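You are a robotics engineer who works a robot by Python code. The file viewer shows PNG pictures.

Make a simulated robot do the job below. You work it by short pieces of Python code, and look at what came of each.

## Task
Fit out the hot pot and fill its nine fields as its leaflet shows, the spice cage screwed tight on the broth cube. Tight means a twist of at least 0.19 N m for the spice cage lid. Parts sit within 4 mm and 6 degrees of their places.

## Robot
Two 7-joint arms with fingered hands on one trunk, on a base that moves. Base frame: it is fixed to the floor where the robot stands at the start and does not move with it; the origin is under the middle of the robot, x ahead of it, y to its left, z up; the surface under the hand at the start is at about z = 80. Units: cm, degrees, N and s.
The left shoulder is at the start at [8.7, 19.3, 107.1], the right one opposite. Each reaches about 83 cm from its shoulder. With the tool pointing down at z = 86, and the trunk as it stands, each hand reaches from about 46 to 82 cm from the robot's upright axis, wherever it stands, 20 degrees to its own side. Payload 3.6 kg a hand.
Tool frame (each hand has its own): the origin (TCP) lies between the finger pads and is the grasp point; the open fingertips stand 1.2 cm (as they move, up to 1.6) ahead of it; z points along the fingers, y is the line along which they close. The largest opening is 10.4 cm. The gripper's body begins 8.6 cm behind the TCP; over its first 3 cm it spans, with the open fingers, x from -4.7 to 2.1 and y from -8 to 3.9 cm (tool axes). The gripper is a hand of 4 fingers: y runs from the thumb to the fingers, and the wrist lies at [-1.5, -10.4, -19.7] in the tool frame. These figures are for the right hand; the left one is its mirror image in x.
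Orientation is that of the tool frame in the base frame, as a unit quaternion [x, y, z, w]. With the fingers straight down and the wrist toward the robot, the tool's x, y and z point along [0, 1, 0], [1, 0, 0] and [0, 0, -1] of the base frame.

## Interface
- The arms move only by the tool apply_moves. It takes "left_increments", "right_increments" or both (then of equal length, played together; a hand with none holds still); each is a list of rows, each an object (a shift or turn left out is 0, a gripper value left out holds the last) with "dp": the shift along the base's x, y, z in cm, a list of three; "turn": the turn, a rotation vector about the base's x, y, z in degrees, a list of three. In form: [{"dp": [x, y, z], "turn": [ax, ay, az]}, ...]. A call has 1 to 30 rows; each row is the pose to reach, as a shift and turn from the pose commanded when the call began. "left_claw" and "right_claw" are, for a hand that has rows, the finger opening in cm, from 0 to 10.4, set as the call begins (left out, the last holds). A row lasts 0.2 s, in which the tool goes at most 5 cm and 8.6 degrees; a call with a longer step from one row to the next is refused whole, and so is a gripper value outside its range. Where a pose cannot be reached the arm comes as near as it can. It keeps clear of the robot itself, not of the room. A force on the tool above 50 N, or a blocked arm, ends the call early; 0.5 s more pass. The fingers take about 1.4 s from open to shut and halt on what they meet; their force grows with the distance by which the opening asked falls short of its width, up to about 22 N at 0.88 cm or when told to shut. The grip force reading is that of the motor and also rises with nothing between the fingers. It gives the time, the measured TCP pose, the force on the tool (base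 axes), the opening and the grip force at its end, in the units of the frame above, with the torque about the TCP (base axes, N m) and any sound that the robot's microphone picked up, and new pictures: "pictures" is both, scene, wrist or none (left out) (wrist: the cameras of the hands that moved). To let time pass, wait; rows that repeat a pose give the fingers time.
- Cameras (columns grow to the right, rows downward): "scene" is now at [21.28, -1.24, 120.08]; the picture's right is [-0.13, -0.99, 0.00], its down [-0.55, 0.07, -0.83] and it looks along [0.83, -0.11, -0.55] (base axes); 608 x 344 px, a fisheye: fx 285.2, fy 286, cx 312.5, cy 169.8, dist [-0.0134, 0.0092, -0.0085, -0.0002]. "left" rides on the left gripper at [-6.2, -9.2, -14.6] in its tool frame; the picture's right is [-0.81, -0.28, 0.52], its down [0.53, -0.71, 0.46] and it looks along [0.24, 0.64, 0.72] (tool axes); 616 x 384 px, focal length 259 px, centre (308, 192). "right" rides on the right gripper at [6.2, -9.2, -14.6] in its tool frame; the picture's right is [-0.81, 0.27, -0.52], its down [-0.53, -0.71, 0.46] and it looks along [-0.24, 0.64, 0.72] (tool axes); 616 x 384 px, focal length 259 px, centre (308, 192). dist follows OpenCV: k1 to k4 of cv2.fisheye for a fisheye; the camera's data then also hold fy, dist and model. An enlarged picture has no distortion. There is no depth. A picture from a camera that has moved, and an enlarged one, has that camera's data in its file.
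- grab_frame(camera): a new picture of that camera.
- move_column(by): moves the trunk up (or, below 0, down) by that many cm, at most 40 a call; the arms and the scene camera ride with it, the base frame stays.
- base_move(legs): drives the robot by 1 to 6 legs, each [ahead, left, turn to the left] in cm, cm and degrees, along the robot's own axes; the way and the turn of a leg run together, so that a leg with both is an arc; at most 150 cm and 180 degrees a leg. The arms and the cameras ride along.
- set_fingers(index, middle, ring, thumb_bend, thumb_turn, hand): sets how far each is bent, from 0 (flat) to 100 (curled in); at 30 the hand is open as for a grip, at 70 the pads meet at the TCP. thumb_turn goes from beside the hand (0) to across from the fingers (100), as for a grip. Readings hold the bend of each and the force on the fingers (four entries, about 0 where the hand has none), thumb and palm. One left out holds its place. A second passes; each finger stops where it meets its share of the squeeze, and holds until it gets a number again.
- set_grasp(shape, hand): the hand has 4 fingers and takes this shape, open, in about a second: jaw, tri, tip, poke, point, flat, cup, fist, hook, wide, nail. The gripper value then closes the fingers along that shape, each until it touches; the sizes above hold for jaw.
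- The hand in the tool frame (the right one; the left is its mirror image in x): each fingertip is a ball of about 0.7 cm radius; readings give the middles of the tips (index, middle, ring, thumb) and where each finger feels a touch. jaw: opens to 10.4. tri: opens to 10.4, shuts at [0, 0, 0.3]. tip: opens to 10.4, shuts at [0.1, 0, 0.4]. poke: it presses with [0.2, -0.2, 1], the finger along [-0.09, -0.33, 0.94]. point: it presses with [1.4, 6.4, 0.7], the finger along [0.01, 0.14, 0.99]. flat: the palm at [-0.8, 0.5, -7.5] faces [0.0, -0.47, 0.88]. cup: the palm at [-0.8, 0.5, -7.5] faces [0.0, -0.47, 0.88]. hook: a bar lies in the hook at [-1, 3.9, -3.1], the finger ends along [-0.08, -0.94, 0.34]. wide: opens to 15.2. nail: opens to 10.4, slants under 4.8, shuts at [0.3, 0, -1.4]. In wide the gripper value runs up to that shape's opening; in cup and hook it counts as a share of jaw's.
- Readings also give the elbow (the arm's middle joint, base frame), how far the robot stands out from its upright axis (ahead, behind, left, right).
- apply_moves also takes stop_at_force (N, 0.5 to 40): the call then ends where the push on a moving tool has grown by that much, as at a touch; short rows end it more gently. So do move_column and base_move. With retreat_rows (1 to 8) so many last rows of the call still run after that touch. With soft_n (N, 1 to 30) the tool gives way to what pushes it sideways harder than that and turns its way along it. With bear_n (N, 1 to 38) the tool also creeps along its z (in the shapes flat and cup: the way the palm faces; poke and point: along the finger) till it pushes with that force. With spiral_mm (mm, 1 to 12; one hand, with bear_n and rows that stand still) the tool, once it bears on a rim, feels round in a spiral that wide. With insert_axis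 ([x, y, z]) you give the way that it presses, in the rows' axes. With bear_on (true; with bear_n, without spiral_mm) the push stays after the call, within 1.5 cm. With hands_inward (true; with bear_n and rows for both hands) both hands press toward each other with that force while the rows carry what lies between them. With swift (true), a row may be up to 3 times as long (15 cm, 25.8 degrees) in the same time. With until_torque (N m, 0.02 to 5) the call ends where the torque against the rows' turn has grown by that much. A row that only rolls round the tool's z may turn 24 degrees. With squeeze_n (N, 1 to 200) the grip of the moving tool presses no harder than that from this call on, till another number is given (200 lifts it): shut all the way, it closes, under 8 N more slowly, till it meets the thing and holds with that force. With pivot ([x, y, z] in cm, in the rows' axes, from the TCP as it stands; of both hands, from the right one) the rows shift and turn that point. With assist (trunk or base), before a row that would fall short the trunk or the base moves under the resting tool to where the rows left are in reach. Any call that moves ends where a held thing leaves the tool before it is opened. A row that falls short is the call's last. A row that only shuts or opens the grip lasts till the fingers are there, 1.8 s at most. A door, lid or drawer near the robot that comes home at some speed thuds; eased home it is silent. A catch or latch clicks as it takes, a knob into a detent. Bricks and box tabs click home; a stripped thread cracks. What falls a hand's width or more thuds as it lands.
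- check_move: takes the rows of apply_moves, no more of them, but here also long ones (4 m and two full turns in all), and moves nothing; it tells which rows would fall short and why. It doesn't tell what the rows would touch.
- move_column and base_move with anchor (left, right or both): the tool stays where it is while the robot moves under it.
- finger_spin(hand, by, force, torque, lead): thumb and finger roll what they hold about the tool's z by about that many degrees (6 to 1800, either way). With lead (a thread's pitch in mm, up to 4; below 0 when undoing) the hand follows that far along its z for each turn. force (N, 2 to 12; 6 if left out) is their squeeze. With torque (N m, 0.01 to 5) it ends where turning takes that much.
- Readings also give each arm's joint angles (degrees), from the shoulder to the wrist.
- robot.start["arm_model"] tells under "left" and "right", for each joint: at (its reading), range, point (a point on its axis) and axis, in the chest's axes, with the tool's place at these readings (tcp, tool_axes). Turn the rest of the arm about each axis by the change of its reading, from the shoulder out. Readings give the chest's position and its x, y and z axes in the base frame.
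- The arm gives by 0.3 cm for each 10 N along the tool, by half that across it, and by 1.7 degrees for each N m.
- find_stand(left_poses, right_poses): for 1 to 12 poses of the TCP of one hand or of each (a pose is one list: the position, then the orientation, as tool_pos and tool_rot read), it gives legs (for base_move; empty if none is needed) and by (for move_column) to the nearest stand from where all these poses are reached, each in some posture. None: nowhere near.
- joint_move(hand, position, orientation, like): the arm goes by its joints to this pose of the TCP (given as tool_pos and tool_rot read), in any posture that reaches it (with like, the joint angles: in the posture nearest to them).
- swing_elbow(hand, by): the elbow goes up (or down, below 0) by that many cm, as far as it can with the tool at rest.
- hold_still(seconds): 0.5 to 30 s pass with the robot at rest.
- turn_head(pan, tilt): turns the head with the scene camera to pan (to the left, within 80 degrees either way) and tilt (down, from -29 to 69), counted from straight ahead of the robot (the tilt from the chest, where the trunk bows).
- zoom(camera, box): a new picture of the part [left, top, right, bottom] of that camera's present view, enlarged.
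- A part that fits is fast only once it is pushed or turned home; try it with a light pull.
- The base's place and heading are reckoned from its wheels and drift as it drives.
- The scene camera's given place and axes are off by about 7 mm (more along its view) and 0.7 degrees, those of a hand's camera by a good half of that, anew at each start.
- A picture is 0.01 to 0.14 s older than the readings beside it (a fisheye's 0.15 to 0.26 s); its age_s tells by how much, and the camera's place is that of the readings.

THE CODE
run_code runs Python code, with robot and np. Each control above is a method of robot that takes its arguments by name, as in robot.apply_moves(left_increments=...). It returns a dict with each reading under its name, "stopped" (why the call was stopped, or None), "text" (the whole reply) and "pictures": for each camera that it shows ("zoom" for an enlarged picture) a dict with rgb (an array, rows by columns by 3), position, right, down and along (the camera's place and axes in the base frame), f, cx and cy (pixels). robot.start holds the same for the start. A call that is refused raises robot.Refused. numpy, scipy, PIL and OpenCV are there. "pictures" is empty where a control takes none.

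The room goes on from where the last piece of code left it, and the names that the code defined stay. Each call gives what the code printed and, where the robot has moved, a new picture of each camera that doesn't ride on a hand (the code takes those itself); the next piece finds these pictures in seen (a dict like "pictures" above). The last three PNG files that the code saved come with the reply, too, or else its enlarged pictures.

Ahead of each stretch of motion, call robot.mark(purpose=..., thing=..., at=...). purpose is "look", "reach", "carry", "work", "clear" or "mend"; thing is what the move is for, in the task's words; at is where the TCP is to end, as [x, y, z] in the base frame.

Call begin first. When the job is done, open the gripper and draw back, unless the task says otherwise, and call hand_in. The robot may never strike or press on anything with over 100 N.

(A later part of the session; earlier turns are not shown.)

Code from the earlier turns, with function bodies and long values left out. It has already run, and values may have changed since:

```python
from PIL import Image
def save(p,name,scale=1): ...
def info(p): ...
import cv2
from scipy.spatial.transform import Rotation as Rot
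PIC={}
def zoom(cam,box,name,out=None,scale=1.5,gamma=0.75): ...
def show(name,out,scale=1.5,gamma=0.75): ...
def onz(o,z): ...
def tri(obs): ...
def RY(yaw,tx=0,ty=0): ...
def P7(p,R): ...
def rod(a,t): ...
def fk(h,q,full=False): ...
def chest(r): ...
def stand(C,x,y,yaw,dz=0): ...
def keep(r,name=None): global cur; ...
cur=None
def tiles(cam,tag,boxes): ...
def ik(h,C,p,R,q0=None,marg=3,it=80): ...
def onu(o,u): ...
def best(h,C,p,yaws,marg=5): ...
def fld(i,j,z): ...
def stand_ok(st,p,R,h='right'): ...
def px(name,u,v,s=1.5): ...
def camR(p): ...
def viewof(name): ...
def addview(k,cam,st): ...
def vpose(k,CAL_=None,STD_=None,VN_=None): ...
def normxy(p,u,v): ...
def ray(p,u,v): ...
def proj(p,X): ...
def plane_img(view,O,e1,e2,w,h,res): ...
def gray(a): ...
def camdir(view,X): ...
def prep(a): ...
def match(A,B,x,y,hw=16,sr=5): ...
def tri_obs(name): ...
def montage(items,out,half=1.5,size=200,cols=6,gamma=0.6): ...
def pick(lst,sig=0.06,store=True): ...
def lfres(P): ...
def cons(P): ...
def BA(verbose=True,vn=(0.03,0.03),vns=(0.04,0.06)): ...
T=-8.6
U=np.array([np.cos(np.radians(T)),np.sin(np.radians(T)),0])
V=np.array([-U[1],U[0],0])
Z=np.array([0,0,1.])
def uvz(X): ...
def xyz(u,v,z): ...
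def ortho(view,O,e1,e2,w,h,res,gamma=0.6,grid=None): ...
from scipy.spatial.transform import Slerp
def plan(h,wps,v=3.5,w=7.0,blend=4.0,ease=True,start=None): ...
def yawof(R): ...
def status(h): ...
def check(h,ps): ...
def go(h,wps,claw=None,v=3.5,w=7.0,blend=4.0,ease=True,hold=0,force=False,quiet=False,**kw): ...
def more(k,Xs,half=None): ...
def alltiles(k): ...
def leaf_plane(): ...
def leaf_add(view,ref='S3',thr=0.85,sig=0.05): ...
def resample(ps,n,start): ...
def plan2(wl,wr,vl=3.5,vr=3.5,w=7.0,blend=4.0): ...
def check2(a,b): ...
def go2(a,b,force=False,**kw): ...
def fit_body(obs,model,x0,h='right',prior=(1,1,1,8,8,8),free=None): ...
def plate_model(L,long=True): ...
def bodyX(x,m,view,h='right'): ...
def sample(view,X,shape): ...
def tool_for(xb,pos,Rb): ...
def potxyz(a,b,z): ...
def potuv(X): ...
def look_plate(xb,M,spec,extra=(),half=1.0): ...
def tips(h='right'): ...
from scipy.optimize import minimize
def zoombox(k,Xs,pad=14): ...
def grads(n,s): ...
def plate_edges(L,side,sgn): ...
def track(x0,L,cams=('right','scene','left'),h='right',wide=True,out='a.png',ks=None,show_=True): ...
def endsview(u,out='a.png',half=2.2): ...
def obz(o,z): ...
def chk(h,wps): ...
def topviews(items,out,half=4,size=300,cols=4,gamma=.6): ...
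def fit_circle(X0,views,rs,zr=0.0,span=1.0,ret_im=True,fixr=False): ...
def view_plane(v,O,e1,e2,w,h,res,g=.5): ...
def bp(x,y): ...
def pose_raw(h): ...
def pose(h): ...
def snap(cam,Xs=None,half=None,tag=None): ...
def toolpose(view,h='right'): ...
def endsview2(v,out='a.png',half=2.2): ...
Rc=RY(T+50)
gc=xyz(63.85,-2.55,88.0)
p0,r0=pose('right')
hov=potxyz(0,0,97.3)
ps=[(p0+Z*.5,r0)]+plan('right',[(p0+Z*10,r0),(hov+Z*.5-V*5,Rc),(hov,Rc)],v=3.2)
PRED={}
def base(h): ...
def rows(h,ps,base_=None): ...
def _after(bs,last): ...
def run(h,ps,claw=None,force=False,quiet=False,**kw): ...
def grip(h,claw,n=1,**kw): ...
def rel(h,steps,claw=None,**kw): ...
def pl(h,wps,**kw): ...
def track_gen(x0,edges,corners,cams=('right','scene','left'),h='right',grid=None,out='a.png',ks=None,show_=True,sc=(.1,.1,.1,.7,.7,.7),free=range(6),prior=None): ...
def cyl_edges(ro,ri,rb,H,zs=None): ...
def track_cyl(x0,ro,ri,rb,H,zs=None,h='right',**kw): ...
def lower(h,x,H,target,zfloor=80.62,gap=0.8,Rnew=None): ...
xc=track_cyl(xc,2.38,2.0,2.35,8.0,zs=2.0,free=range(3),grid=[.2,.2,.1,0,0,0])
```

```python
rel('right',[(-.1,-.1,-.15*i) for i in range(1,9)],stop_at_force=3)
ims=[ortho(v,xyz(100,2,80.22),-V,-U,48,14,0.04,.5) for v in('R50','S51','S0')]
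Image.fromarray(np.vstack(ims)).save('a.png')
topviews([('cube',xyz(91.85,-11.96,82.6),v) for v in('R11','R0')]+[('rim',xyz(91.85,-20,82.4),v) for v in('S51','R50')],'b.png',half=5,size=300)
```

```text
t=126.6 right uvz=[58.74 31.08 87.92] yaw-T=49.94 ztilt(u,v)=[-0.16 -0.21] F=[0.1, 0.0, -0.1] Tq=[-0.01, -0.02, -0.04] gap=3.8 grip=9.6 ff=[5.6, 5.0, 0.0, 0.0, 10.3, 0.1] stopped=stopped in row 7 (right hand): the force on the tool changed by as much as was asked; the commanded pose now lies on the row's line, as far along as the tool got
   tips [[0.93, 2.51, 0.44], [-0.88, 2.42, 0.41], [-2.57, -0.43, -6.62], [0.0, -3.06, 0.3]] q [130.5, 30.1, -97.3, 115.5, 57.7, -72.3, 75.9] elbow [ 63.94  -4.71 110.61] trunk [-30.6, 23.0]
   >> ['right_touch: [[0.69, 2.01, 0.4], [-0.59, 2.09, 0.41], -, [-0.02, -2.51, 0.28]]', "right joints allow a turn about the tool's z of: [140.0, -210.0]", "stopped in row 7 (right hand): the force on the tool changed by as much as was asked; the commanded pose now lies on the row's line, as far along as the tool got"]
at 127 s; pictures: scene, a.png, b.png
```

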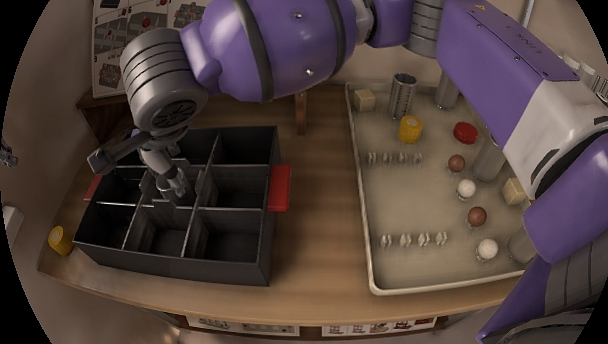

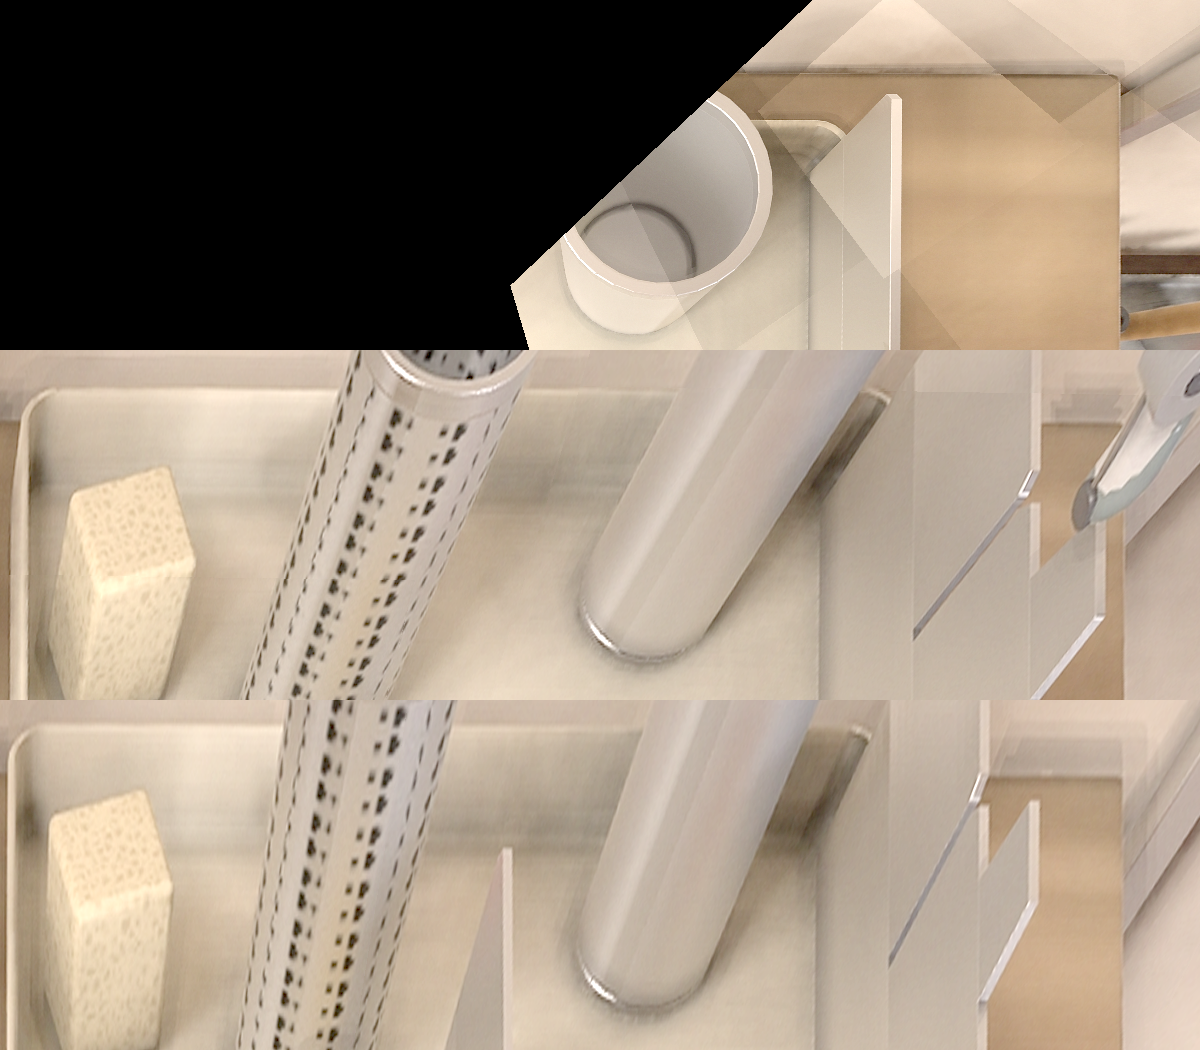

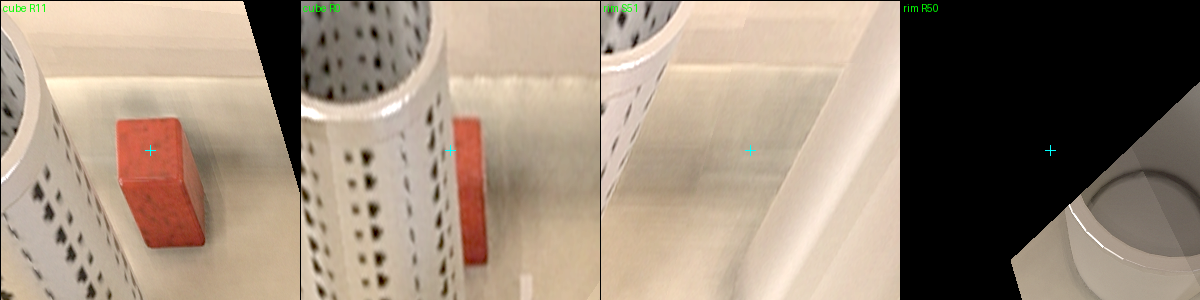

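```python
p0,r0=base('right')
robot.mark(purpose='clear',thing='spice cage',at=list(map(float,p0+Z*6)))
run('right',[(p0,r0)]*4+pl('right',[(p0+Z*6,r0)],v=2.2),claw=5.0)
def shape(h,s):
    bs={a:base(a) for a in('left','right')};keep(robot.set_grasp(shape=s,hand=h));_after(bs,{});status(h)
def lean(R,du=0,dv=0):
    "tip the fingers du degrees toward the far side, dv toward the left"
    return Rot.from_rotvec(-V*du+U*dv,degrees=True)*R
Rq=lean(RY(T+92),8);gq=xyz(91.85,-11.94,82.0)-Rq.apply([0.05,0,0.4])
robot.mark(purpose='reach',thing='broth cube',at=list(map(float,gq)))
shape('right','tip')
ps=pl('right',[(xyz(70,5,95),lean(RY(T+75),5)),(gq+Z*12-U*2,Rq),(gq+Z*9.5,Rq)],v=4)
print(len(ps),check('right',ps+[(gq+Z*5,Rq),(gq,Rq)]))
```

```text
t=129.6 right uvz=[58.69 31.21 93.97] yaw-T=49.98 ztilt(u,v)=[-0.2  -0.16] F=[0.5, 0.1, -0.4] Tq=[0.03, -0.02, 0.02] gap=4.98 grip=0.0 ff=[0.0, 0.0, 0.0, 0.0, 0.0, 0.0] stopped=None
   tips [[0.93, 3.16, 0.38], [-0.92, 3.14, 0.49], [-2.45, -0.73, -5.47], [0.04, -3.25, 0.32]] q [135.6, 30.1, -91.7, 114.1, 66.3, -76.3, 71.5] elbow [ 63.52  -4.57 113.43] trunk [-30.6, 23.0]
   >> ["right joints allow a turn about the tool's z of: [150.0, -190.0]"]
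t=130.5 right uvz=[58.68 31.21 93.94] yaw-T=49.98 ztilt(u,v)=[-0.21 -0.18] F=[1.0, 0.4, -1.1] Tq=[-0.02, -0.01, 0.02] gap=9.92 grip=0.0 ff=[0.0, 0.0, 0.1, 0.0, 0.0, 0.0] stopped=None
   tips [[0.1, 5.94, 0.19], [-0.93, -0.35, -4.18], [-2.45, -0.73, -5.47], [0.02, -5.97, 0.14]] q [135.6, 30.1, -91.7, 114.1, 66.3, -76.3, 71.6] elbow [ 63.52  -4.57 113.43] trunk [-30.6, 23.0]
16 (True, 'every row is in reach\nright fingertips at the last pose, as now bent (base frame): [[89.5, -19.8, 82.1], [89.1, -26.0, 86.8], [90.5, -26.5, 88.2], [88.2, -31.5, 82.2]]')
at 130 s; pictures: scene
```

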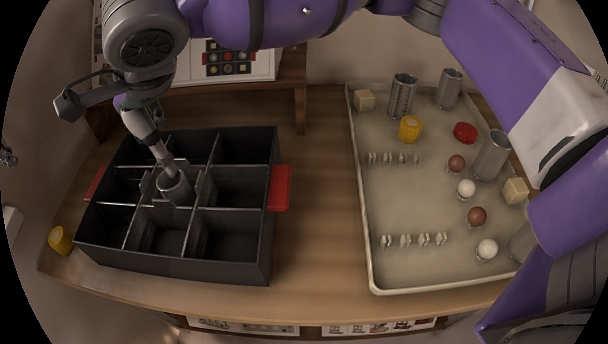

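```python
run('right',ps,claw=3.4)
k1=snap('right',[xyz(91.85,-11.94,82),xyz(84.57,-9.93,89.8)]);k2=snap('scene',[potxyz(0,0,88.6),xyz(89,-11,90)]);k3=snap('left',[potxyz(0,0,88.6)])
x,im,sc=fit_circle((58.41,30.94,88.6),[k2,k3],[2.38,2.0],span=.3,fixr=True,zr=.25);print(x,potuv(xyz(*x[:3])),sc)
Image.fromarray(np.hstack(im)).save('c.png')
topviews([('cube',xyz(91.85,-11.94,82.6),k1)],'b.png',half=3,size=400,cols=1);show(k1,'a.png',1.5)
```

```text
t=134.2 right uvz=[ 91.64 -12.2   91.86] yaw-T=91.91 ztilt(u,v)=[7.99 0.13] F=[0.4, -0.4, -0.4] Tq=[-0.03, 0.0, 0.01] gap=3.41 grip=0.0 ff=[0.0, 0.1, 0.0, 0.1, 0.1, 0.0] stopped=None
   tips [[0.1, 2.38, 0.39], [-0.88, -0.36, -4.73], [-2.45, -0.73, -5.47], [0.04, -2.45, 0.27]] q [129.4, 62.6, -88.9, 33.7, 123.1, -86.4, -89.7] elbow [ 61.62 -21.76 109.05] trunk [-30.6, 23.0]
   >> ["right joints allow a turn about the tool's z of: [210.0, 0.0]"]
[58.44 30.96 88.63  2.38  2.  ] [ 0.03  0.02 88.63] -154
at 134 s; pictures: scene, c.png, b.png, a.png
```

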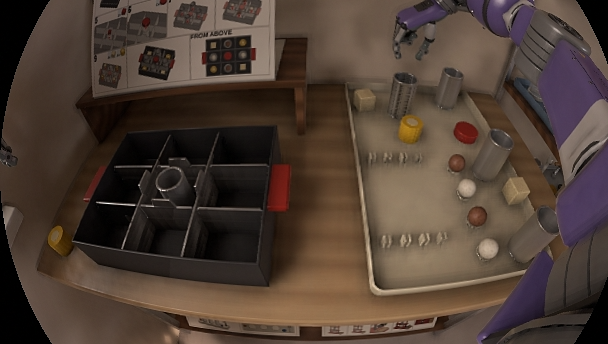

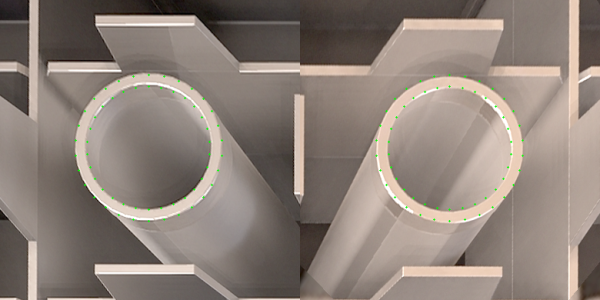

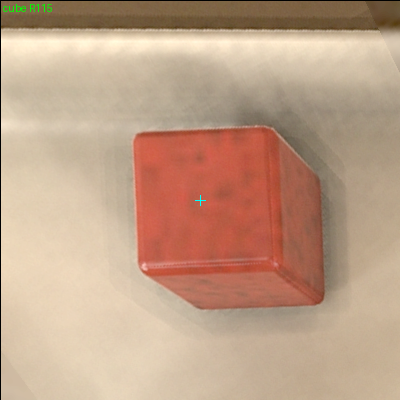

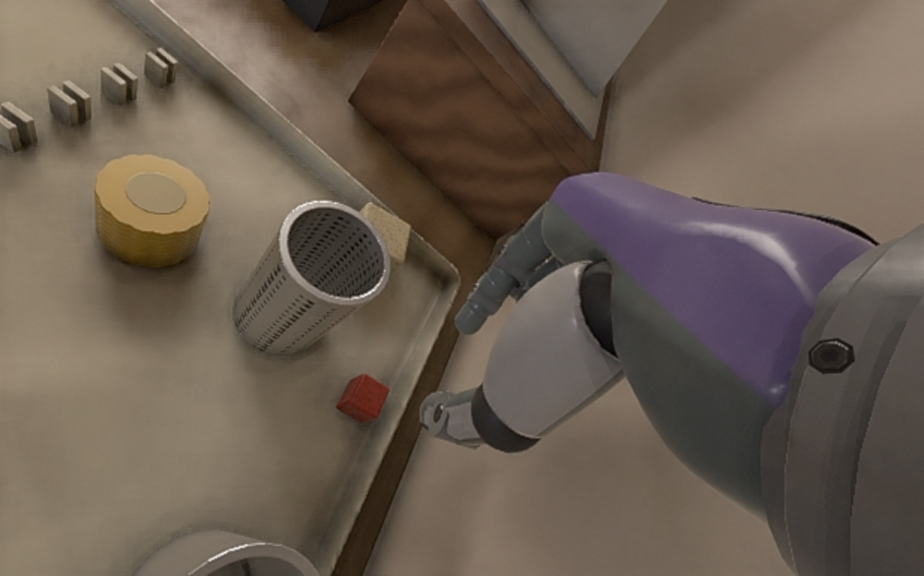

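```python
gq=xyz(91.85,-12.03,82.0)-Rq.apply([0.07,-0.05,0.36])
run('right',pl('right',[(gq+Z*2,Rq)],v=2.2),quiet=True);print(cur['right_ft_force'],cur['stopped'])
run('right',pl('right',[(gq,Rq)],v=.8),stop_at_force=3);assert not cur['stopped']
grip('right',0,n=2,squeeze_n=6)
k1=snap('right',[gq]);montage([('cube',gq,k1)],'a.png',half=3,size=400,cols=1)
```

```text
[0.3, -0.3, 0.0] None
t=137.2 right uvz=[ 91.83 -12.06  82.25] yaw-T=91.92 ztilt(u,v)=[ 8.04 -0.02] F=[0.7, -0.2, -0.5] Tq=[0.02, 0.02, -0.01] gap=3.41 grip=0.0 ff=[0.0, 0.0, 0.0, 0.0, 0.0, 0.1] stopped=None
   tips [[0.1, 2.38, 0.39], [-0.88, -0.36, -4.73], [-2.45, -0.73, -5.47], [0.04, -2.45, 0.27]] q [114.3, 60.8, -84.3, 30.7, 127.4, -78.5, -97.3] elbow [ 61.98 -21.16 104.68] trunk [-30.6, 23.0]
   >> ["right joints allow a turn about the tool's z of: [50.0, 0.0]"]
t=138.8 right uvz=[ 91.84 -12.06  82.27] yaw-T=91.92 ztilt(u,v)=[ 8.04 -0.01] F=[0.2, -0.3, -0.3] Tq=[0.01, 0.01, 0.0] gap=1.8 grip=6.1 ff=[5.8, 0.0, 0.1, 0.1, 5.8, 0.0] stopped=None
   tips [[0.02, 1.51, 0.39], [-0.91, -0.34, -5.25], [-2.49, -0.73, -6.26], [0.14, -1.79, 0.33]] q [114.3, 60.9, -84.3, 30.7, 127.4, -78.5, -97.3] elbow [ 61.98 -21.16 104.68] trunk [-30.6, 23.0]
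   >> ['left_mean force: [0.03, 0.06, -0.12]', 'right_mean force: [-0.15, -0.28, 0.03]', 'right_touch: [[-0.01, 1.09, 0.43], -, -, [0.08, -1.05, 0.26]]', "right joints allow a turn about the tool's z of: [50.0, 0.0]"]
at 139 s; pictures: scene, a.png
```

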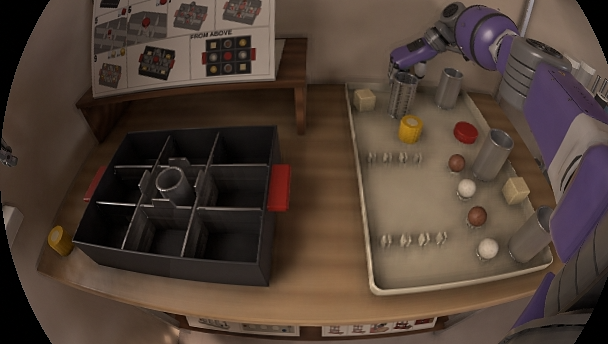

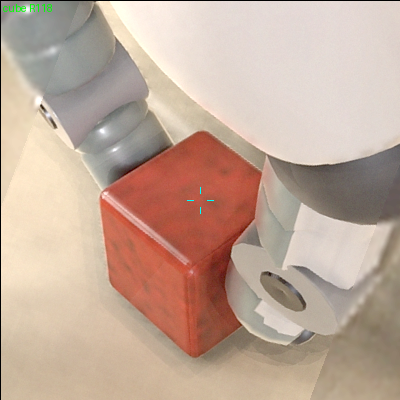

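```python
p0,r0=base('right');Rq2=lean(RY(T+75),8)
Rq2=Rot.from_euler('z',-17,degrees=True)*Rq
tq=potxyz(0.03,0.02,89.3)-Rq2.apply([0.05,0,0.66])
robot.mark(purpose='carry',thing='broth cube',at=list(map(float,tq)))
run('right',pl('right',[(p0+Z*11,r0),(xyz(70,3,94),Rq2),(tq+Z*3.2,Rq2),(tq+Z*1.5,Rq2)],v=3.6))
k1=snap('right',[tq]);k2=snap('scene',[tq]);k3=snap('left',[tq]);montage([('cube',tq,k) for k in(k1,k2,k3)],'a.png',half=4,size=400,cols=3)
```

```text
t=143.5 right uvz=[58.32 31.01 91.6 ] yaw-T=75.24 ztilt(u,v)=[ 7.8  -2.49] F=[-0.2, 0.2, -0.3] Tq=[0.04, -0.03, 0.03] gap=1.8 grip=5.8 ff=[5.6, 0.0, 0.0, 0.0, 5.6, 0.0] stopped=None
   tips [[0.02, 1.51, 0.39], [-0.86, -0.23, -5.83], [-2.47, -0.45, -6.63], [0.07, -1.75, 0.18]] q [133.8, 32.6, -93.6, 114.9, 67.2, -65.7, 44.6] elbow [ 64.08  -5.7  111.94] trunk [-30.6, 23.0]
   >> ['right_touch: [[0.02, 0.97, 0.37], -, -, [0.06, -1.11, 0.26]]', "right joints allow a turn about the tool's z of: [160.0, -190.0]"]
at 144 s; pictures: scene, a.png
```

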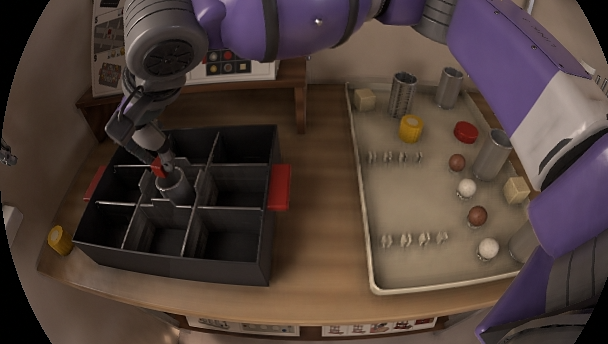

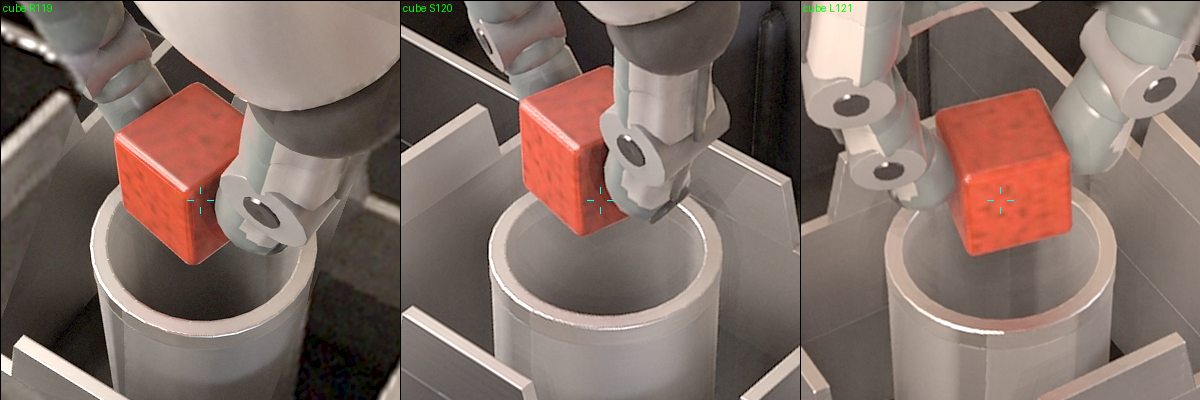

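```python
rel('right',[(0.05,-.08,-z) for z in(.4,.8,1.1,1.35,1.55)],stop_at_force=2)
p0,r0=base('right')
robot.mark(purpose='clear',thing='broth cube',at=list(map(float,p0+Z*4)))
run('right',[(p0,r0)]*4+pl('right',[(p0+Z*4,r0)],v=2),claw=2.9)
k1=snap('right',[potxyz(0,0,86)]);k2=snap('scene',[potxyz(0,0,88.6)]);k3=snap('left',[potxyz(0,0,88.6)])
x,im,sc=fit_circle((58.41,30.94,88.6),[k2,k3],[2.38,2.0],span=.3,fixr=True,zr=.25);print(potuv(xyz(*x[:3])),sc)
montage([('cube',potxyz(0,0,87),k) for k in(k1,k2,k3)],'a.png',half=5,size=400,cols=3)
```

```text
t=144.8 right uvz=[58.42 30.97 89.88] yaw-T=75.38 ztilt(u,v)=[ 7.65 -2.35] F=[0.9, -0.2, 0.2] Tq=[-0.01, -0.01, -0.01] gap=1.8 grip=6.3 ff=[5.7, 0.0, 0.0, 0.1, 5.7, 0.0] stopped=None
   tips [[0.02, 1.51, 0.39], [-0.86, -0.23, -5.83], [-2.47, -0.45, -6.63], [0.07, -1.75, 0.18]] q [131.9, 32.9, -94.5, 115.3, 64.6, -64.8, 45.2] elbow [ 64.27  -6.16 111.02] trunk [-30.6, 23.0]
   >> ['right_touch: [[-0.02, 1.14, 0.38], -, -, [0.06, -1.12, 0.32]]', "right joints allow a turn about the tool's z of: [160.0, -190.0]"]
t=147.7 right uvz=[58.43 30.93 94.05] yaw-T=75.34 ztilt(u,v)=[ 7.67 -2.31] F=[-1.2, -0.6, 0.4] Tq=[-0.01, 0.02, -0.01] gap=2.74 grip=0.1 ff=[0.0, 0.0, 0.0, 0.1, 0.0, 0.0] stopped=None
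   tips [[0.05, 2.11, 0.42], [-0.91, -0.43, -4.81], [-2.47, -0.61, -5.47], [0.02, -2.23, 0.25]] q [135.5, 32.8, -91.9, 114.3, 70.3, -67.0, 43.0] elbow [ 63.88  -6.13 113.19] trunk [-30.6, 23.0]
   >> ["right joints allow a turn about the tool's z of: [160.0, -180.0]"]
[ 0.07 -0.   88.64] -149
at 148 s; pictures: scene, a.png
```

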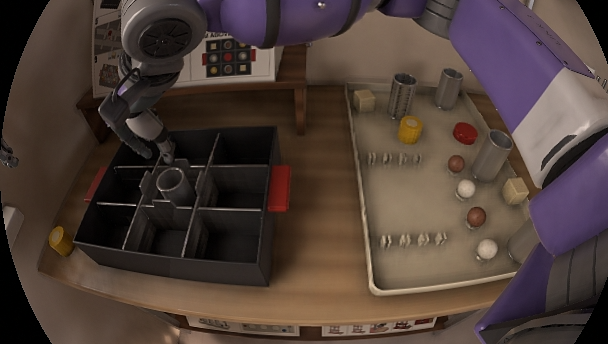

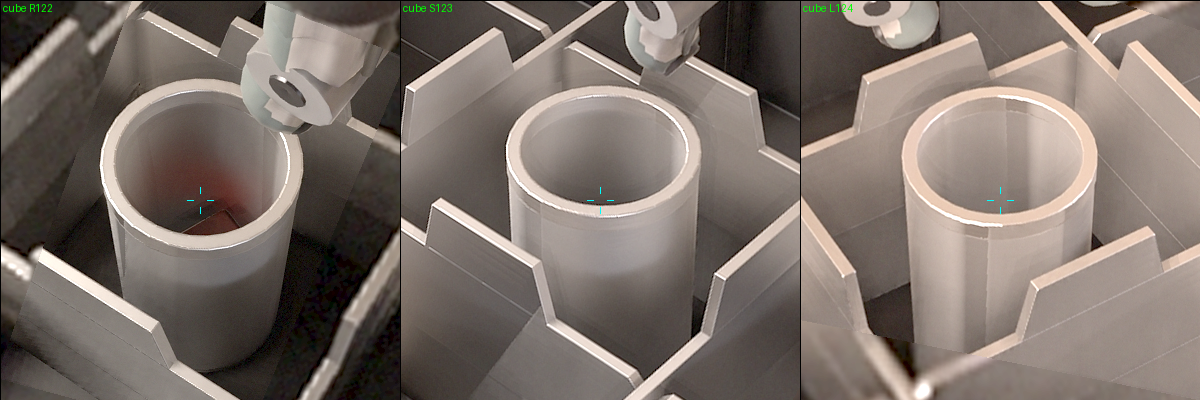

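```python
gl=xyz(77.15,-24.11,82.15);Rl=RY(T+75);gl=gl+Rl.apply([0,.15,0])
robot.mark(purpose='reach',thing='spice cage lid',at=list(map(float,gl)))
shape('right','tri')
ps=pl('right',[(xyz(70,0,95),Rl),(gl+Z*12+V*3,Rl),(gl+Z*4,Rl)],v=4)
print(len(ps),check('right',ps+[(gl,Rl),(gl+Z*12,Rl),(xyz(68,5,95),RY(T+100)),(potxyz(0,0,93),RY(T+132)),(potxyz(0,0,89),RY(T+132)),(potxyz(0,0,89),RY(T+48))])[1][:200])
run('right',ps,claw=7.2)
k1=snap('right',[xyz(77.15,-24.11,82)],1.3);k2=snap('scene',[xyz(77.15,-24.11,82)])
x,im,sc=fit_circle((77.15,-24.11,82.6),[k1],[2.72],span=.3);print(x,sc)
x,im2,sc=fit_circle((77.15,-24.11,82.6),[k2],[2.72],span=.3);print(x,sc)
Image.fromarray(np.hstack(im+im2)).save('a.png')
```

```text
t=148.6 right uvz=[58.4  30.94 94.02] yaw-T=75.35 ztilt(u,v)=[ 7.65 -2.31] F=[-0.5, -0.7, 0.8] Tq=[-0.01, -0.02, 0.01] gap=9.69 grip=0.0 ff=[0.0, 0.1, 0.0, 0.0, 0.0, 0.0] stopped=None
   tips [[0.83, 5.69, 0.3], [-0.89, 5.21, 0.51], [-2.47, -0.61, -5.47], [-0.01, -5.85, 0.2]] q [135.5, 32.8, -91.9, 114.3, 70.3, -67.0, 43.0] elbow [ 63.73  -6.02 113.17] trunk [-30.6, 23.0]
18 every row is in reach
right fingertips at the last pose, as now bent (base frame): [[66.3, 26.2, 88.6], [67.3, 24.7, 88.5], [63.4, 19.5, 94.4], [57.8, 18.1, 88.7]]
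t=152.9 right uvz=[ 77.17 -24.04  86.05] yaw-T=74.78 ztilt(u,v)=[ 0.05 -0.09] F=[-0.5, -0.8, -0.6] Tq=[0.03, 0.02, 0.03] gap=7.16 grip=0.1 ff=[0.0, 0.1, 0.0, 0.0, 0.0, 0.0] stopped=None
   tips [[0.84, 4.35, 0.41], [-0.84, 4.32, 0.38], [-2.47, -0.61, -5.47], [0.06, -4.39, 0.32]] q [130.8, 102.8, -97.8, 80.6, 122.9, -73.3, -69.2] elbow [ 46.99 -37.44 106.48] trunk [-30.6, 23.0]
   >> ["right joints allow a turn about the tool's z of: [170.0, -110.0]"]
[ 77.26 -24.39  82.6    2.74] -66
[ 77.26 -24.24  82.6    2.67] -78
at 153 s; pictures: scene, a.png
```

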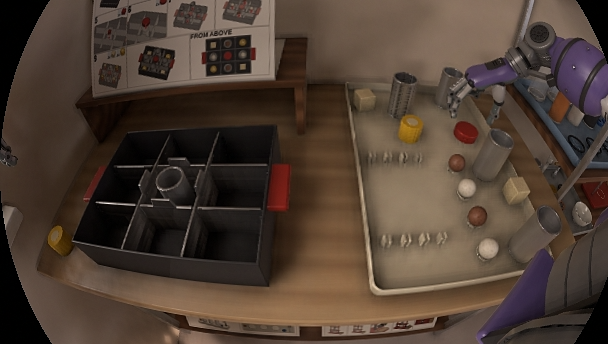

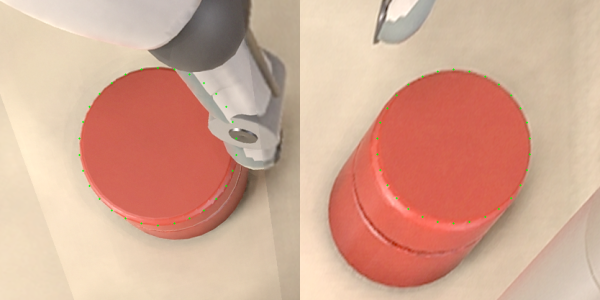

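```python
gl=xyz(77.24,-24.28,82.15)+Rl.apply([0,.15,0])
run('right',pl('right',[(gl,Rl)],v=1.5),stop_at_force=3,quiet=True);assert not cur['stopped']
grip('right',0,n=2,squeeze_n=12)
def lid_edges(loc):
    E=[];a0=np.arctan2(loc[1],loc[0]);da=np.arccos(2.78/np.hypot(*loc[:2]))
    def c(r,z,A,w=1): 
        for a in A: E.append(([r*np.cos(a),r*np.sin(a),z],[-np.sin(a),np.cos(a),0],w))
    c(2.73,0.05,np.linspace(a0+da,a0+2*np.pi-da,50));c(2.74,2.03,np.linspace(a0-da,a0+da,50));c(2.76,0.95,np.linspace(a0-da*.9,a0+da*.9,30),.4)
    for a in(a0+da,a0-da):
        for z in np.linspace(.3,1.9,12): E.append(([2.78*np.cos(a),2.78*np.sin(a),z],[0,0,1],1))
    return [np.array([e[i] for e in E],float) for i in range(3)]
def track_lid(x0,**kw):
    x,k=track_gen(x0,lid_edges,[[a*3.3,b*3.3,z] for a in(-1,1) for b in(-1,1) for z in(0,2.6)],free=range(5),**kw)
    t,b=potuv(bodyX(x,np.zeros(3),k)),potuv(bodyX(x,np.array([0,0,2.05]),k));print('   top',t,'bottom',b,'tilt(u,v)',np.degrees((b-t)[:2]/2.05));return x
p0,r0=base('right');Rs=RY(T+131)
robot.mark(purpose='carry',thing='spice cage lid',at=list(map(float,potxyz(0,0,89.4))))
hv=potxyz(0.05,0,91.0)+Rs.apply([0,.15,0])
run('right',[(p0+Z*.5,r0)]+pl('right',[(p0+Z*11.5,r0),(xyz(68,5,94),RY(T+100)),(hv+Z*2,Rs),(hv,Rs)],v=3.6)+[(hv,Rs)]*2)
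xl=track_lid([0,-.15,-.5,0,0,0])
```

```text
t=156.6 right uvz=[ 77.18 -24.25  82.1 ] yaw-T=74.85 ztilt(u,v)=[-0.05 -0.16] F=[0.4, -0.5, 0.0] Tq=[0.0, -0.03, -0.02] gap=4.87 grip=12.4 ff=[4.9, 4.0, 0.1, 0.0, 8.9, 0.0] stopped=None
   tips [[0.86, 3.02, 0.41], [-0.93, 3.01, 0.33], [-2.45, -0.7, -5.69], [0.04, -3.46, 0.25]] q [128.4, 101.5, -103.7, 78.6, 126.9, -67.2, -74.7] elbow [ 47.25 -36.95 106.44] trunk [-30.6, 23.0]
   >> ['left_mean force: [-0.23, 0.03, -0.01]', 'right_mean force: [0.25, 0.19, 0.04]', 'right_touch: [[0.63, 2.64, 0.43], [-0.75, 2.51, 0.44], -, [0.0, -2.87, 0.32]]', "right joints allow a turn about the tool's z of: [220.0, -110.0]"]
t=161.7 right uvz=[58.48 31.11 91.05] yaw-T=131.01 ztilt(u,v)=[-0.03  0.02] F=[0.1, -0.2, -0.3] Tq=[-0.01, 0.01, -0.03] gap=4.68 grip=11.6 ff=[5.6, 6.3, 0.0, 0.1, 11.6, 0.1] stopped=None
   tips [[0.93, 2.9, 0.33], [-0.93, 2.92, 0.33], [-2.57, -0.37, -6.61], [0.04, -3.46, 0.25]] q [126.2, 30.5, -89.4, 88.3, 117.6, -64.2, -45.2] elbow [ 64.26  -4.84 109.81] trunk [-30.6, 23.0]
   >> ['left_mean force: [-0.17, -0.11, -0.08]', 'right_mean force: [0.31, 0.14, 0.03]', 'right_touch: [[0.67, 2.36, 0.48], [-0.72, 2.51, 0.43], -, [-0.02, -2.89, 0.32]]', "right joints allow a turn about the tool's z of: [210.0, -120.0]"]
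t 161.7 x [-0.01 -0.14 -0.41  2.49  0.49  0.  ] scores [-173, -173, -172, -172, -172, -172]
   top [ 0.17  0.07 91.46] bottom [ 0.21 -0.01 89.42] tilt(u,v) [ 1.24 -2.17]
at 162 s; pictures: scene, a.png
```

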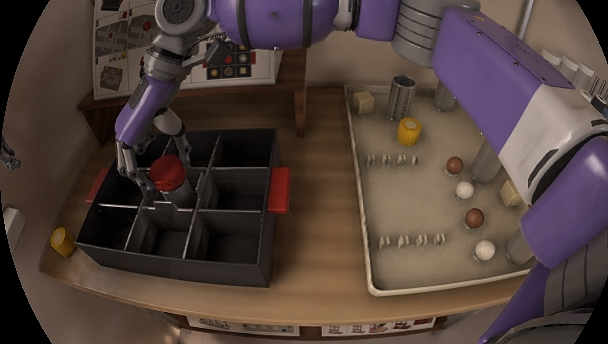

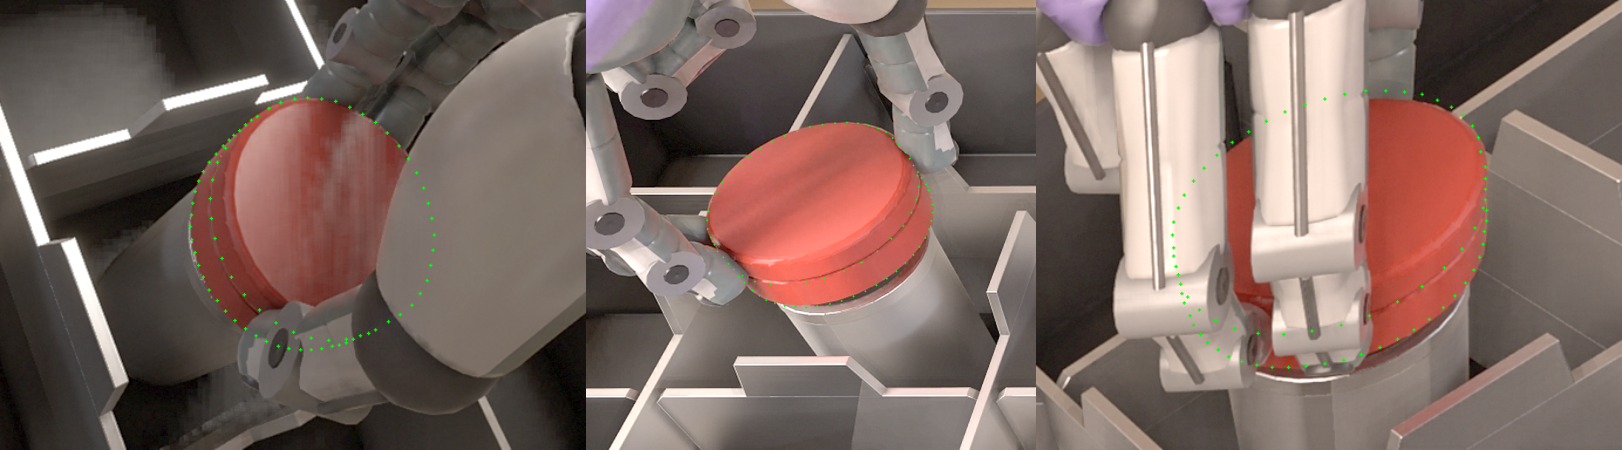

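```python
def body_from_world(Xw,Rw=None,h='right'):
    p,R=pose(h);Rw=Rw or RY(yawof(R));return np.r_[R.inv().apply(np.array(Xw)-p),(R.inv()*Rw).as_rotvec(degrees=True)]
def cage_edges(loc):
    E=[];a0=np.arctan2(loc[1],loc[0]);da=np.arccos(2.36/np.hypot(*loc[:2]))
    for a in np.linspace(a0-1.1,a0+1.1,30): E.append(([2.34*np.cos(a),2.34*np.sin(a),0.02],[-np.sin(a),np.cos(a),0],1))
    for a in(a0+da,a0-da):
        for z in np.linspace(1.2,5,30): E.append(([2.35*np.cos(a),2.35*np.sin(a),z],[0,0,1],1))
    return [np.array([e[i] for e in E],float) for i in range(3)]
ks={c:snap(c) for c in('right','scene','left')}
for sel in(('scene',),('right',),('left',)):
    kk={c:ks[c] for c in sel}
    x,k=track_gen(body_from_world(potxyz(0.05,0,88.62)),cage_edges,[[a*3,b*3,z] for a in(-1,1) for b in(-1,1) for z in(0,5)],ks=kk,free=[0,1],grid=[.25,.25,0,0,0,0],out='a.png' if sel[0]=='scene' else 'b.png' if sel[0]=='right' else 'c.png');print(sel,'cage',potuv(bodyX(x,np.zeros(3),k)))
    x,k=track_gen(xl,lid_edges,[[a*3.3,b*3.3,z] for a in(-1,1) for b in(-1,1) for z in(0,2.6)],ks=kk,free=[0,1,3,4],grid=[.2,.2,0,2,2,0],show_=False);print(sel,'lid',potuv(bodyX(x,np.array([0,0,2.05]),k)))
```

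```text
t 161.7 x [-0.01 -0.18  2.43  0.04 -0.01  0.  ] scores [-50, -50, -50, -50, -50, -50]
('scene',) cage [ 0.19  0.04 88.62]
t 161.7 x [-0.04 -0.15 -0.41  2.15  0.15  0.  ] scores [-87, -87, -87, -87, -87, -87]
('scene',) lid [ 0.25  0.02 89.41]
t 161.7 x [ 0.07 -0.14  2.43  0.04 -0.01  0.  ] scores [-40, -40, -40, -40, -40, -40]
('right',) cage [ 0.1   0.02 88.62]
t 161.7 x [-0.01 -0.12 -0.41  3.22  1.26  0.  ] scores [-53, -53, -53, -53, -53, -53]
('right',) lid [ 0.2  -0.03 89.42]
t 161.7 x [ 0.14 -0.15  2.43  0.04 -0.01  0.  ] scores [-52, -52, -52, -52, -52, -52]
('left',) cage [ 0.06 -0.04 88.62]
t 161.7 x [ 0.14  0.14 -0.41  4.43 -2.37  0.  ] scores [-51, -50, -50, -50, -50, -50]
('left',) lid [ 0.04  0.12 89.42]
at 162 s; pictures: a.png, b.png, c.png
```

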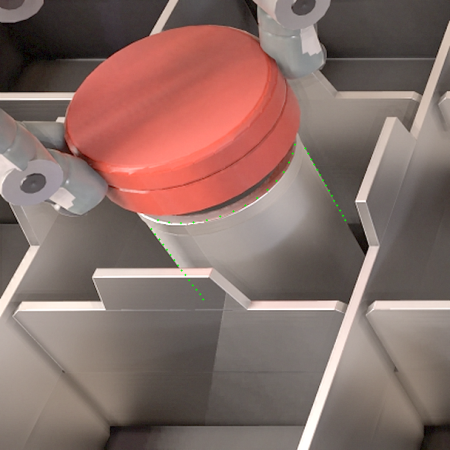

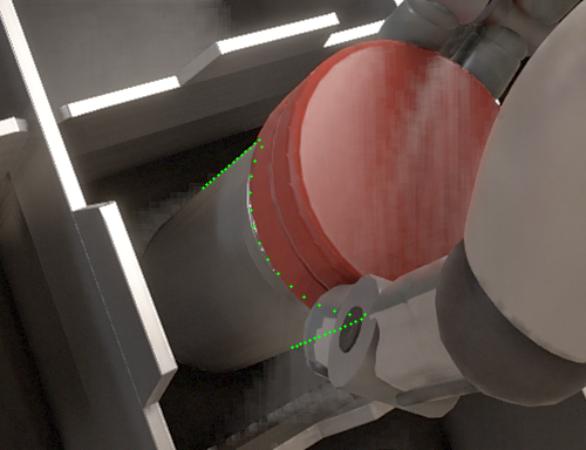

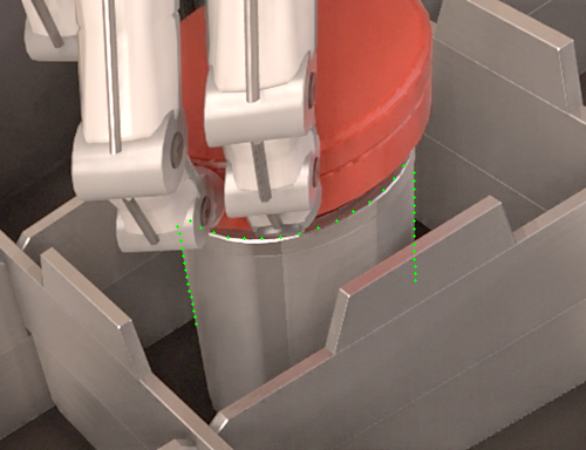

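```python
xl=np.array([-0.02,-0.14,-0.41,2.4,0.4,0])
p,R=pose('right');q,Q=base('right')
bot=p+R.apply(xl[:3]+Rot.from_rotvec(xl[3:],degrees=True).apply([0,0,2.05]));tgt=bot+xyz(-.07,.03,0)
pn,Rn=tool_for(xl,tgt+Z*2.05,RY(T+131));dR=Rn*R.inv();q2=q+(pn-p);Q2=dR*Q
ps=[(q+(q2-q)*.5,Rot.from_rotvec(dR.as_rotvec()*.5)*Q),(q2,Q2)]+[(q2-Z*z,Q2) for z in np.arange(.2,2.3,.15)]
run('right',ps,stop_at_force=3)
xl2=track_lid(xl,cams=('right','scene'))
```

```text
t=164.6 right uvz=[58.43 31.15 89.88] yaw-T=130.79 ztilt(u,v)=[-1.36  1.8 ] F=[0.1, 0.8, -0.5] Tq=[-0.05, -0.03, -0.01] gap=4.68 grip=11.8 ff=[6.2, 6.4, 0.0, 0.0, 12.2, 0.0] stopped=stopped in row 12 (right hand): the force on the tool changed by as much as was asked; the commanded pose now lies on the row's line, as far along as the tool got
   tips [[0.93, 2.9, 0.33], [-0.93, 2.92, 0.33], [-2.57, -0.37, -6.61], [0.04, -3.46, 0.25]] q [123.7, 31.6, -88.5, 88.9, 117.3, -62.4, -46.7] elbow [ 64.32  -5.1  108.68] trunk [-31.3, 22.3]
   >> ['right_touch: [[0.7, 2.53, 0.55], [-0.7, 2.43, 0.39], -, [0.06, -2.95, 0.33]]', "right joints allow a turn about the tool's z of: [230.0, -130.0]", "stopped in row 12 (right hand): the force on the tool changed by as much as was asked; the commanded pose now lies on the row's line, as far along as the tool got"]
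t 164.6 x [ 0.02 -0.16 -0.45  1.67  0.97  0.  ] scores [-134, -134, -134, -134, -134, -134]
   top [ 0.12  0.07 90.32] bottom [ 0.09  0.06 88.27] tilt(u,v) [-1.01 -0.1 ]
at 165 s; pictures: scene, a.png
```

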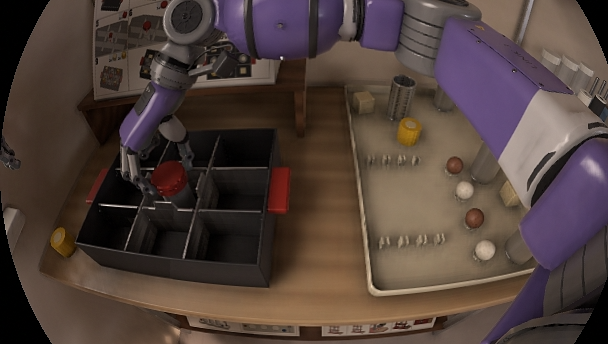

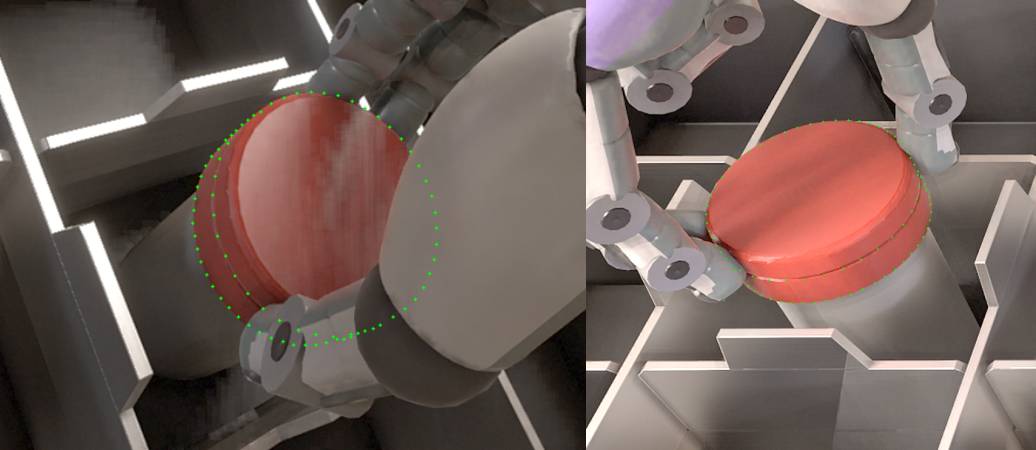

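```python
robot.mark(purpose='work',thing='spice cage lid',at=list(map(float,potxyz(0,0,89.5))))
def about(p,R,axis,ang):
    Rz=Rot.from_euler('z',ang,degrees=True);a=np.array([axis[0],axis[1],p[2]]);return a+Rz.apply(p-a),Rz*R
AX=potxyz(0.08,0.04,0)
def stroke(ang,bear,tq=0.25,pre=3,step=8.2,**kw):
    q,Q=base('right');n=int(np.ceil(abs(ang)/step));ps=[(q,Q)]*pre+[about(q,Q,AX,ang*i/n) for i in range(1,n+1)]
    return run('right',ps,bear_n=bear,until_torque=tq,**kw)
r=stroke(-82,10);print(r['text'][-700:])
xl2=track_lid(xl2,cams=('right','scene','left'))
```

```text
t=167.6 right uvz=[58.65 31.13 89.71] yaw-T=49.11 ztilt(u,v)=[1.93 1.88] F=[0.8, -1.3, 9.0] Tq=[-0.09, 0.14, 0.06] gap=4.82 grip=11.9 ff=[7.3, 7.3, 0.0, 0.1, 13.1, 0.0] stopped=None
   tips [[0.93, 2.9, 0.33], [-0.84, 2.96, 0.27], [-2.57, -0.37, -6.61], [0.0, -3.42, 0.17]] q [131.3, 30.4, -97.6, 117.5, 55.2, -73.1, 78.8] elbow [ 64.21  -4.86 111.68] trunk [-31.3, 22.3]
   >> ['right_touch: [[0.72, 2.48, 0.44], [-0.64, 2.5, 0.3], -, [-0.04, -2.9, 0.27]]', "right joints allow a turn about the tool's z of: [120.0, -210.0]"]
.0, 50.0, 100.0]
right_finger forces: [7.3, 7.3, 0.0, 0.1, 13.1, 0.0]
right_fingertips: [[0.93, 2.9, 0.33], [-0.84, 2.96, 0.27], [-2.57, -0.37, -6.61], [0.0, -3.42, 0.17]]
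right_touch: [[0.72, 2.48, 0.44], [-0.64, 2.5, 0.3], -, [-0.04, -2.9, 0.27]]
right_joint angles: [131.3, 30.4, -97.6, 117.5, 55.2, -73.1, 78.8]
right_elbow: [62.76, -14.41, 111.68]
right joints allow a turn about the tool's z of: [120.0, -210.0]
trunk travel left (down, up): [-31.3, 22.3]
robot x, y, heading: [15.28, 0.32, 24.8]
stands out: [58.9, 28.2, 54.2, 38.7]
chest position: [21.73, 3.02, 109.41]
chest axes: [[0.7568, 0.3487, -0.5528], [-0.4185, 0.9082, -0.0002], [0.502, 0.2315, 0.8333]]
head pan, tilt: [-33.0, 48.1]
t 167.6 x [-0.06 -0.13 -0.47  2.5  -0.02  0.  ] scores [-200, -200, -199, -199, -199, -195]
   top [ 0.19  0.04 90.17] bottom [ 0.2   0.04 88.12] tilt(u,v) [ 0.31 -0.02]
at 168 s; pictures: scene, a.png
```

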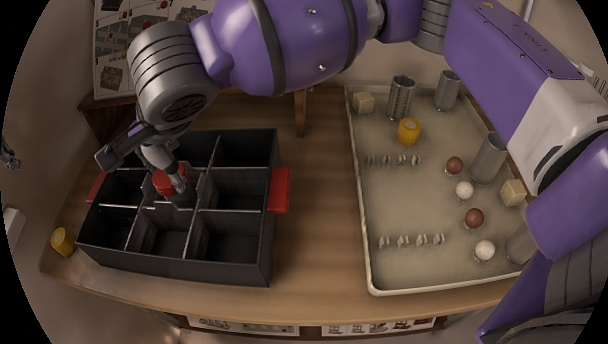

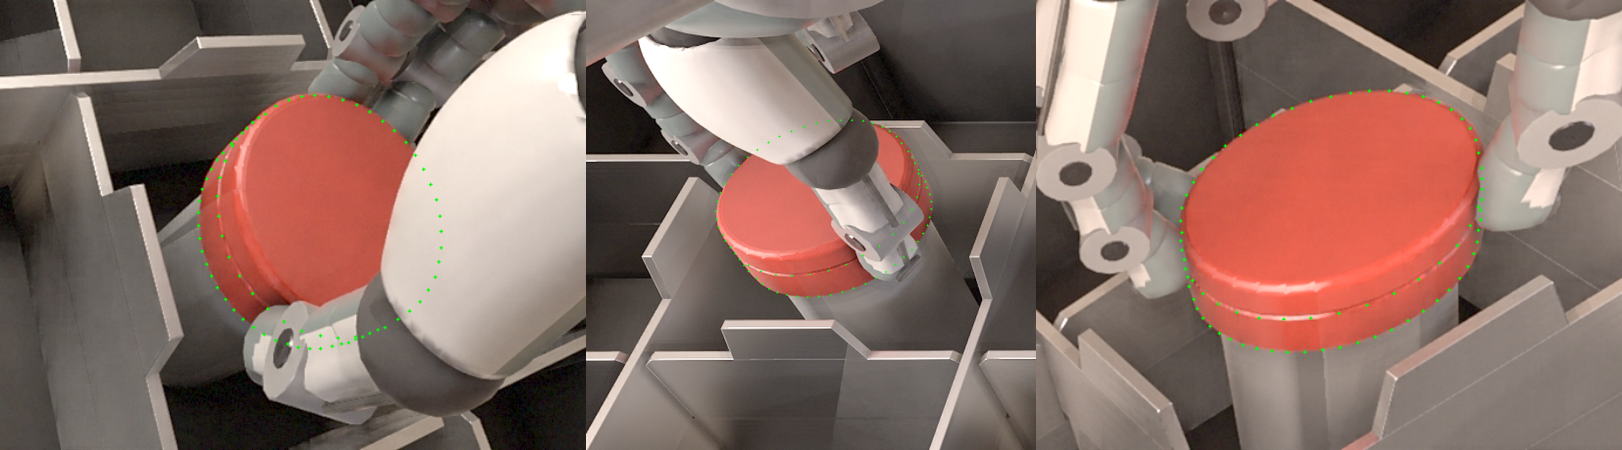

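```python
def regrip_stroke(top,bear=10,sq=12,tq=0.25,depth=0.55,ang=-82,step=8.2):
    q,Q=base('right');p,R=pose('right')
    Qn=RY(T+131)*Rot.from_rotvec([-1.5,0,0],degrees=True);pn=np.array([AX[0],AX[1],top-depth])+Qn.apply([0,.14,0])
    up=np.array([0,0,max(0,cur['right_ft_force'][2])*0.025])
    q1=q+up;S=Slerp([0,1],Rot.concatenate([Q,Qn]));n=int(np.ceil(np.degrees((Qn*Q.inv()).magnitude())/8.3))
    ps=[(q1,Q)]*4
    for i in range(1,n+1):
        Ri=S(i/n);ps.append((np.array([AX[0],AX[1],q1[2]+(pn[2]+up[2]-q1[2])*i/n])+Ri.apply([0,.14,0]),Ri))
    run('right',ps,claw=5.7,quiet=True);PRED.pop('right',None)
    p,R=pose('right');print('back at',potuv(p),round(yawof(R)-T,1),cur['right_ft_force'],cur['stopped'])
    assert not cur['stopped']
    run('right',[(pn,Qn)]*2,claw=0,squeeze_n=sq,quiet=True);print('gripped',potuv(pose('right')[0]),cur['right_ft_force'],cur['right_torque'],cur['right_finger forces'],cur['right_touch'])
    return stroke(ang,bear,tq,step=step)
regrip_stroke(90.17)
xl2=track_lid(xl2,cams=('right','scene','left'))
```

```text
back at [-0.15  0.21 89.28] 131.4 [-0.4, -0.7, 0.3] None
gripped [-0.01  0.22 89.48] [0.9, 0.1, -0.3] [0.0, -0.02, -0.02] [0.7, 0.0, 0.1, 0.0, 0.9, 0.0] [[0.43, 2.18, 0.4], None, None, [-0.08, -2.84, 0.34]]
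t=174.8 right uvz=[58.63 31.1  89.12] yaw-T=48.77 ztilt(u,v)=[1.18 1.34] F=[1.4, 1.5, 10.1] Tq=[0.02, -0.12, 0.09] gap=4.52 grip=11.7 ff=[6.0, 7.8, 0.1, 0.0, 10.4, 0.0] stopped=None
   tips [[1.06, 2.71, 0.44], [-0.77, 3.34, 0.43], [-2.59, -0.36, -6.63], [-0.09, -3.06, 0.32]] q [129.5, 30.4, -95.8, 116.7, 55.3, -74.1, 77.6] elbow [ 63.99  -4.75 110.49] trunk [-31.3, 22.3]
   >> ['right_touch: [[0.58, 2.25, 0.47], [-0.67, 2.83, 0.2], -, [-0.03, -2.61, 0.31]]', "right joints allow a turn about the tool's z of: [120.0, -210.0]"]
t 174.8 x [-0.89  0.16 -1.02  2.95 -0.78  0.  ] scores [-195, -195, -194, -194, -57, -55]
   top [ 0.97 -0.33 90.14] bottom [ 0.96 -0.37 88.09] tilt(u,v) [-0.17 -1.39]
at 175 s; pictures: scene, a.png
```

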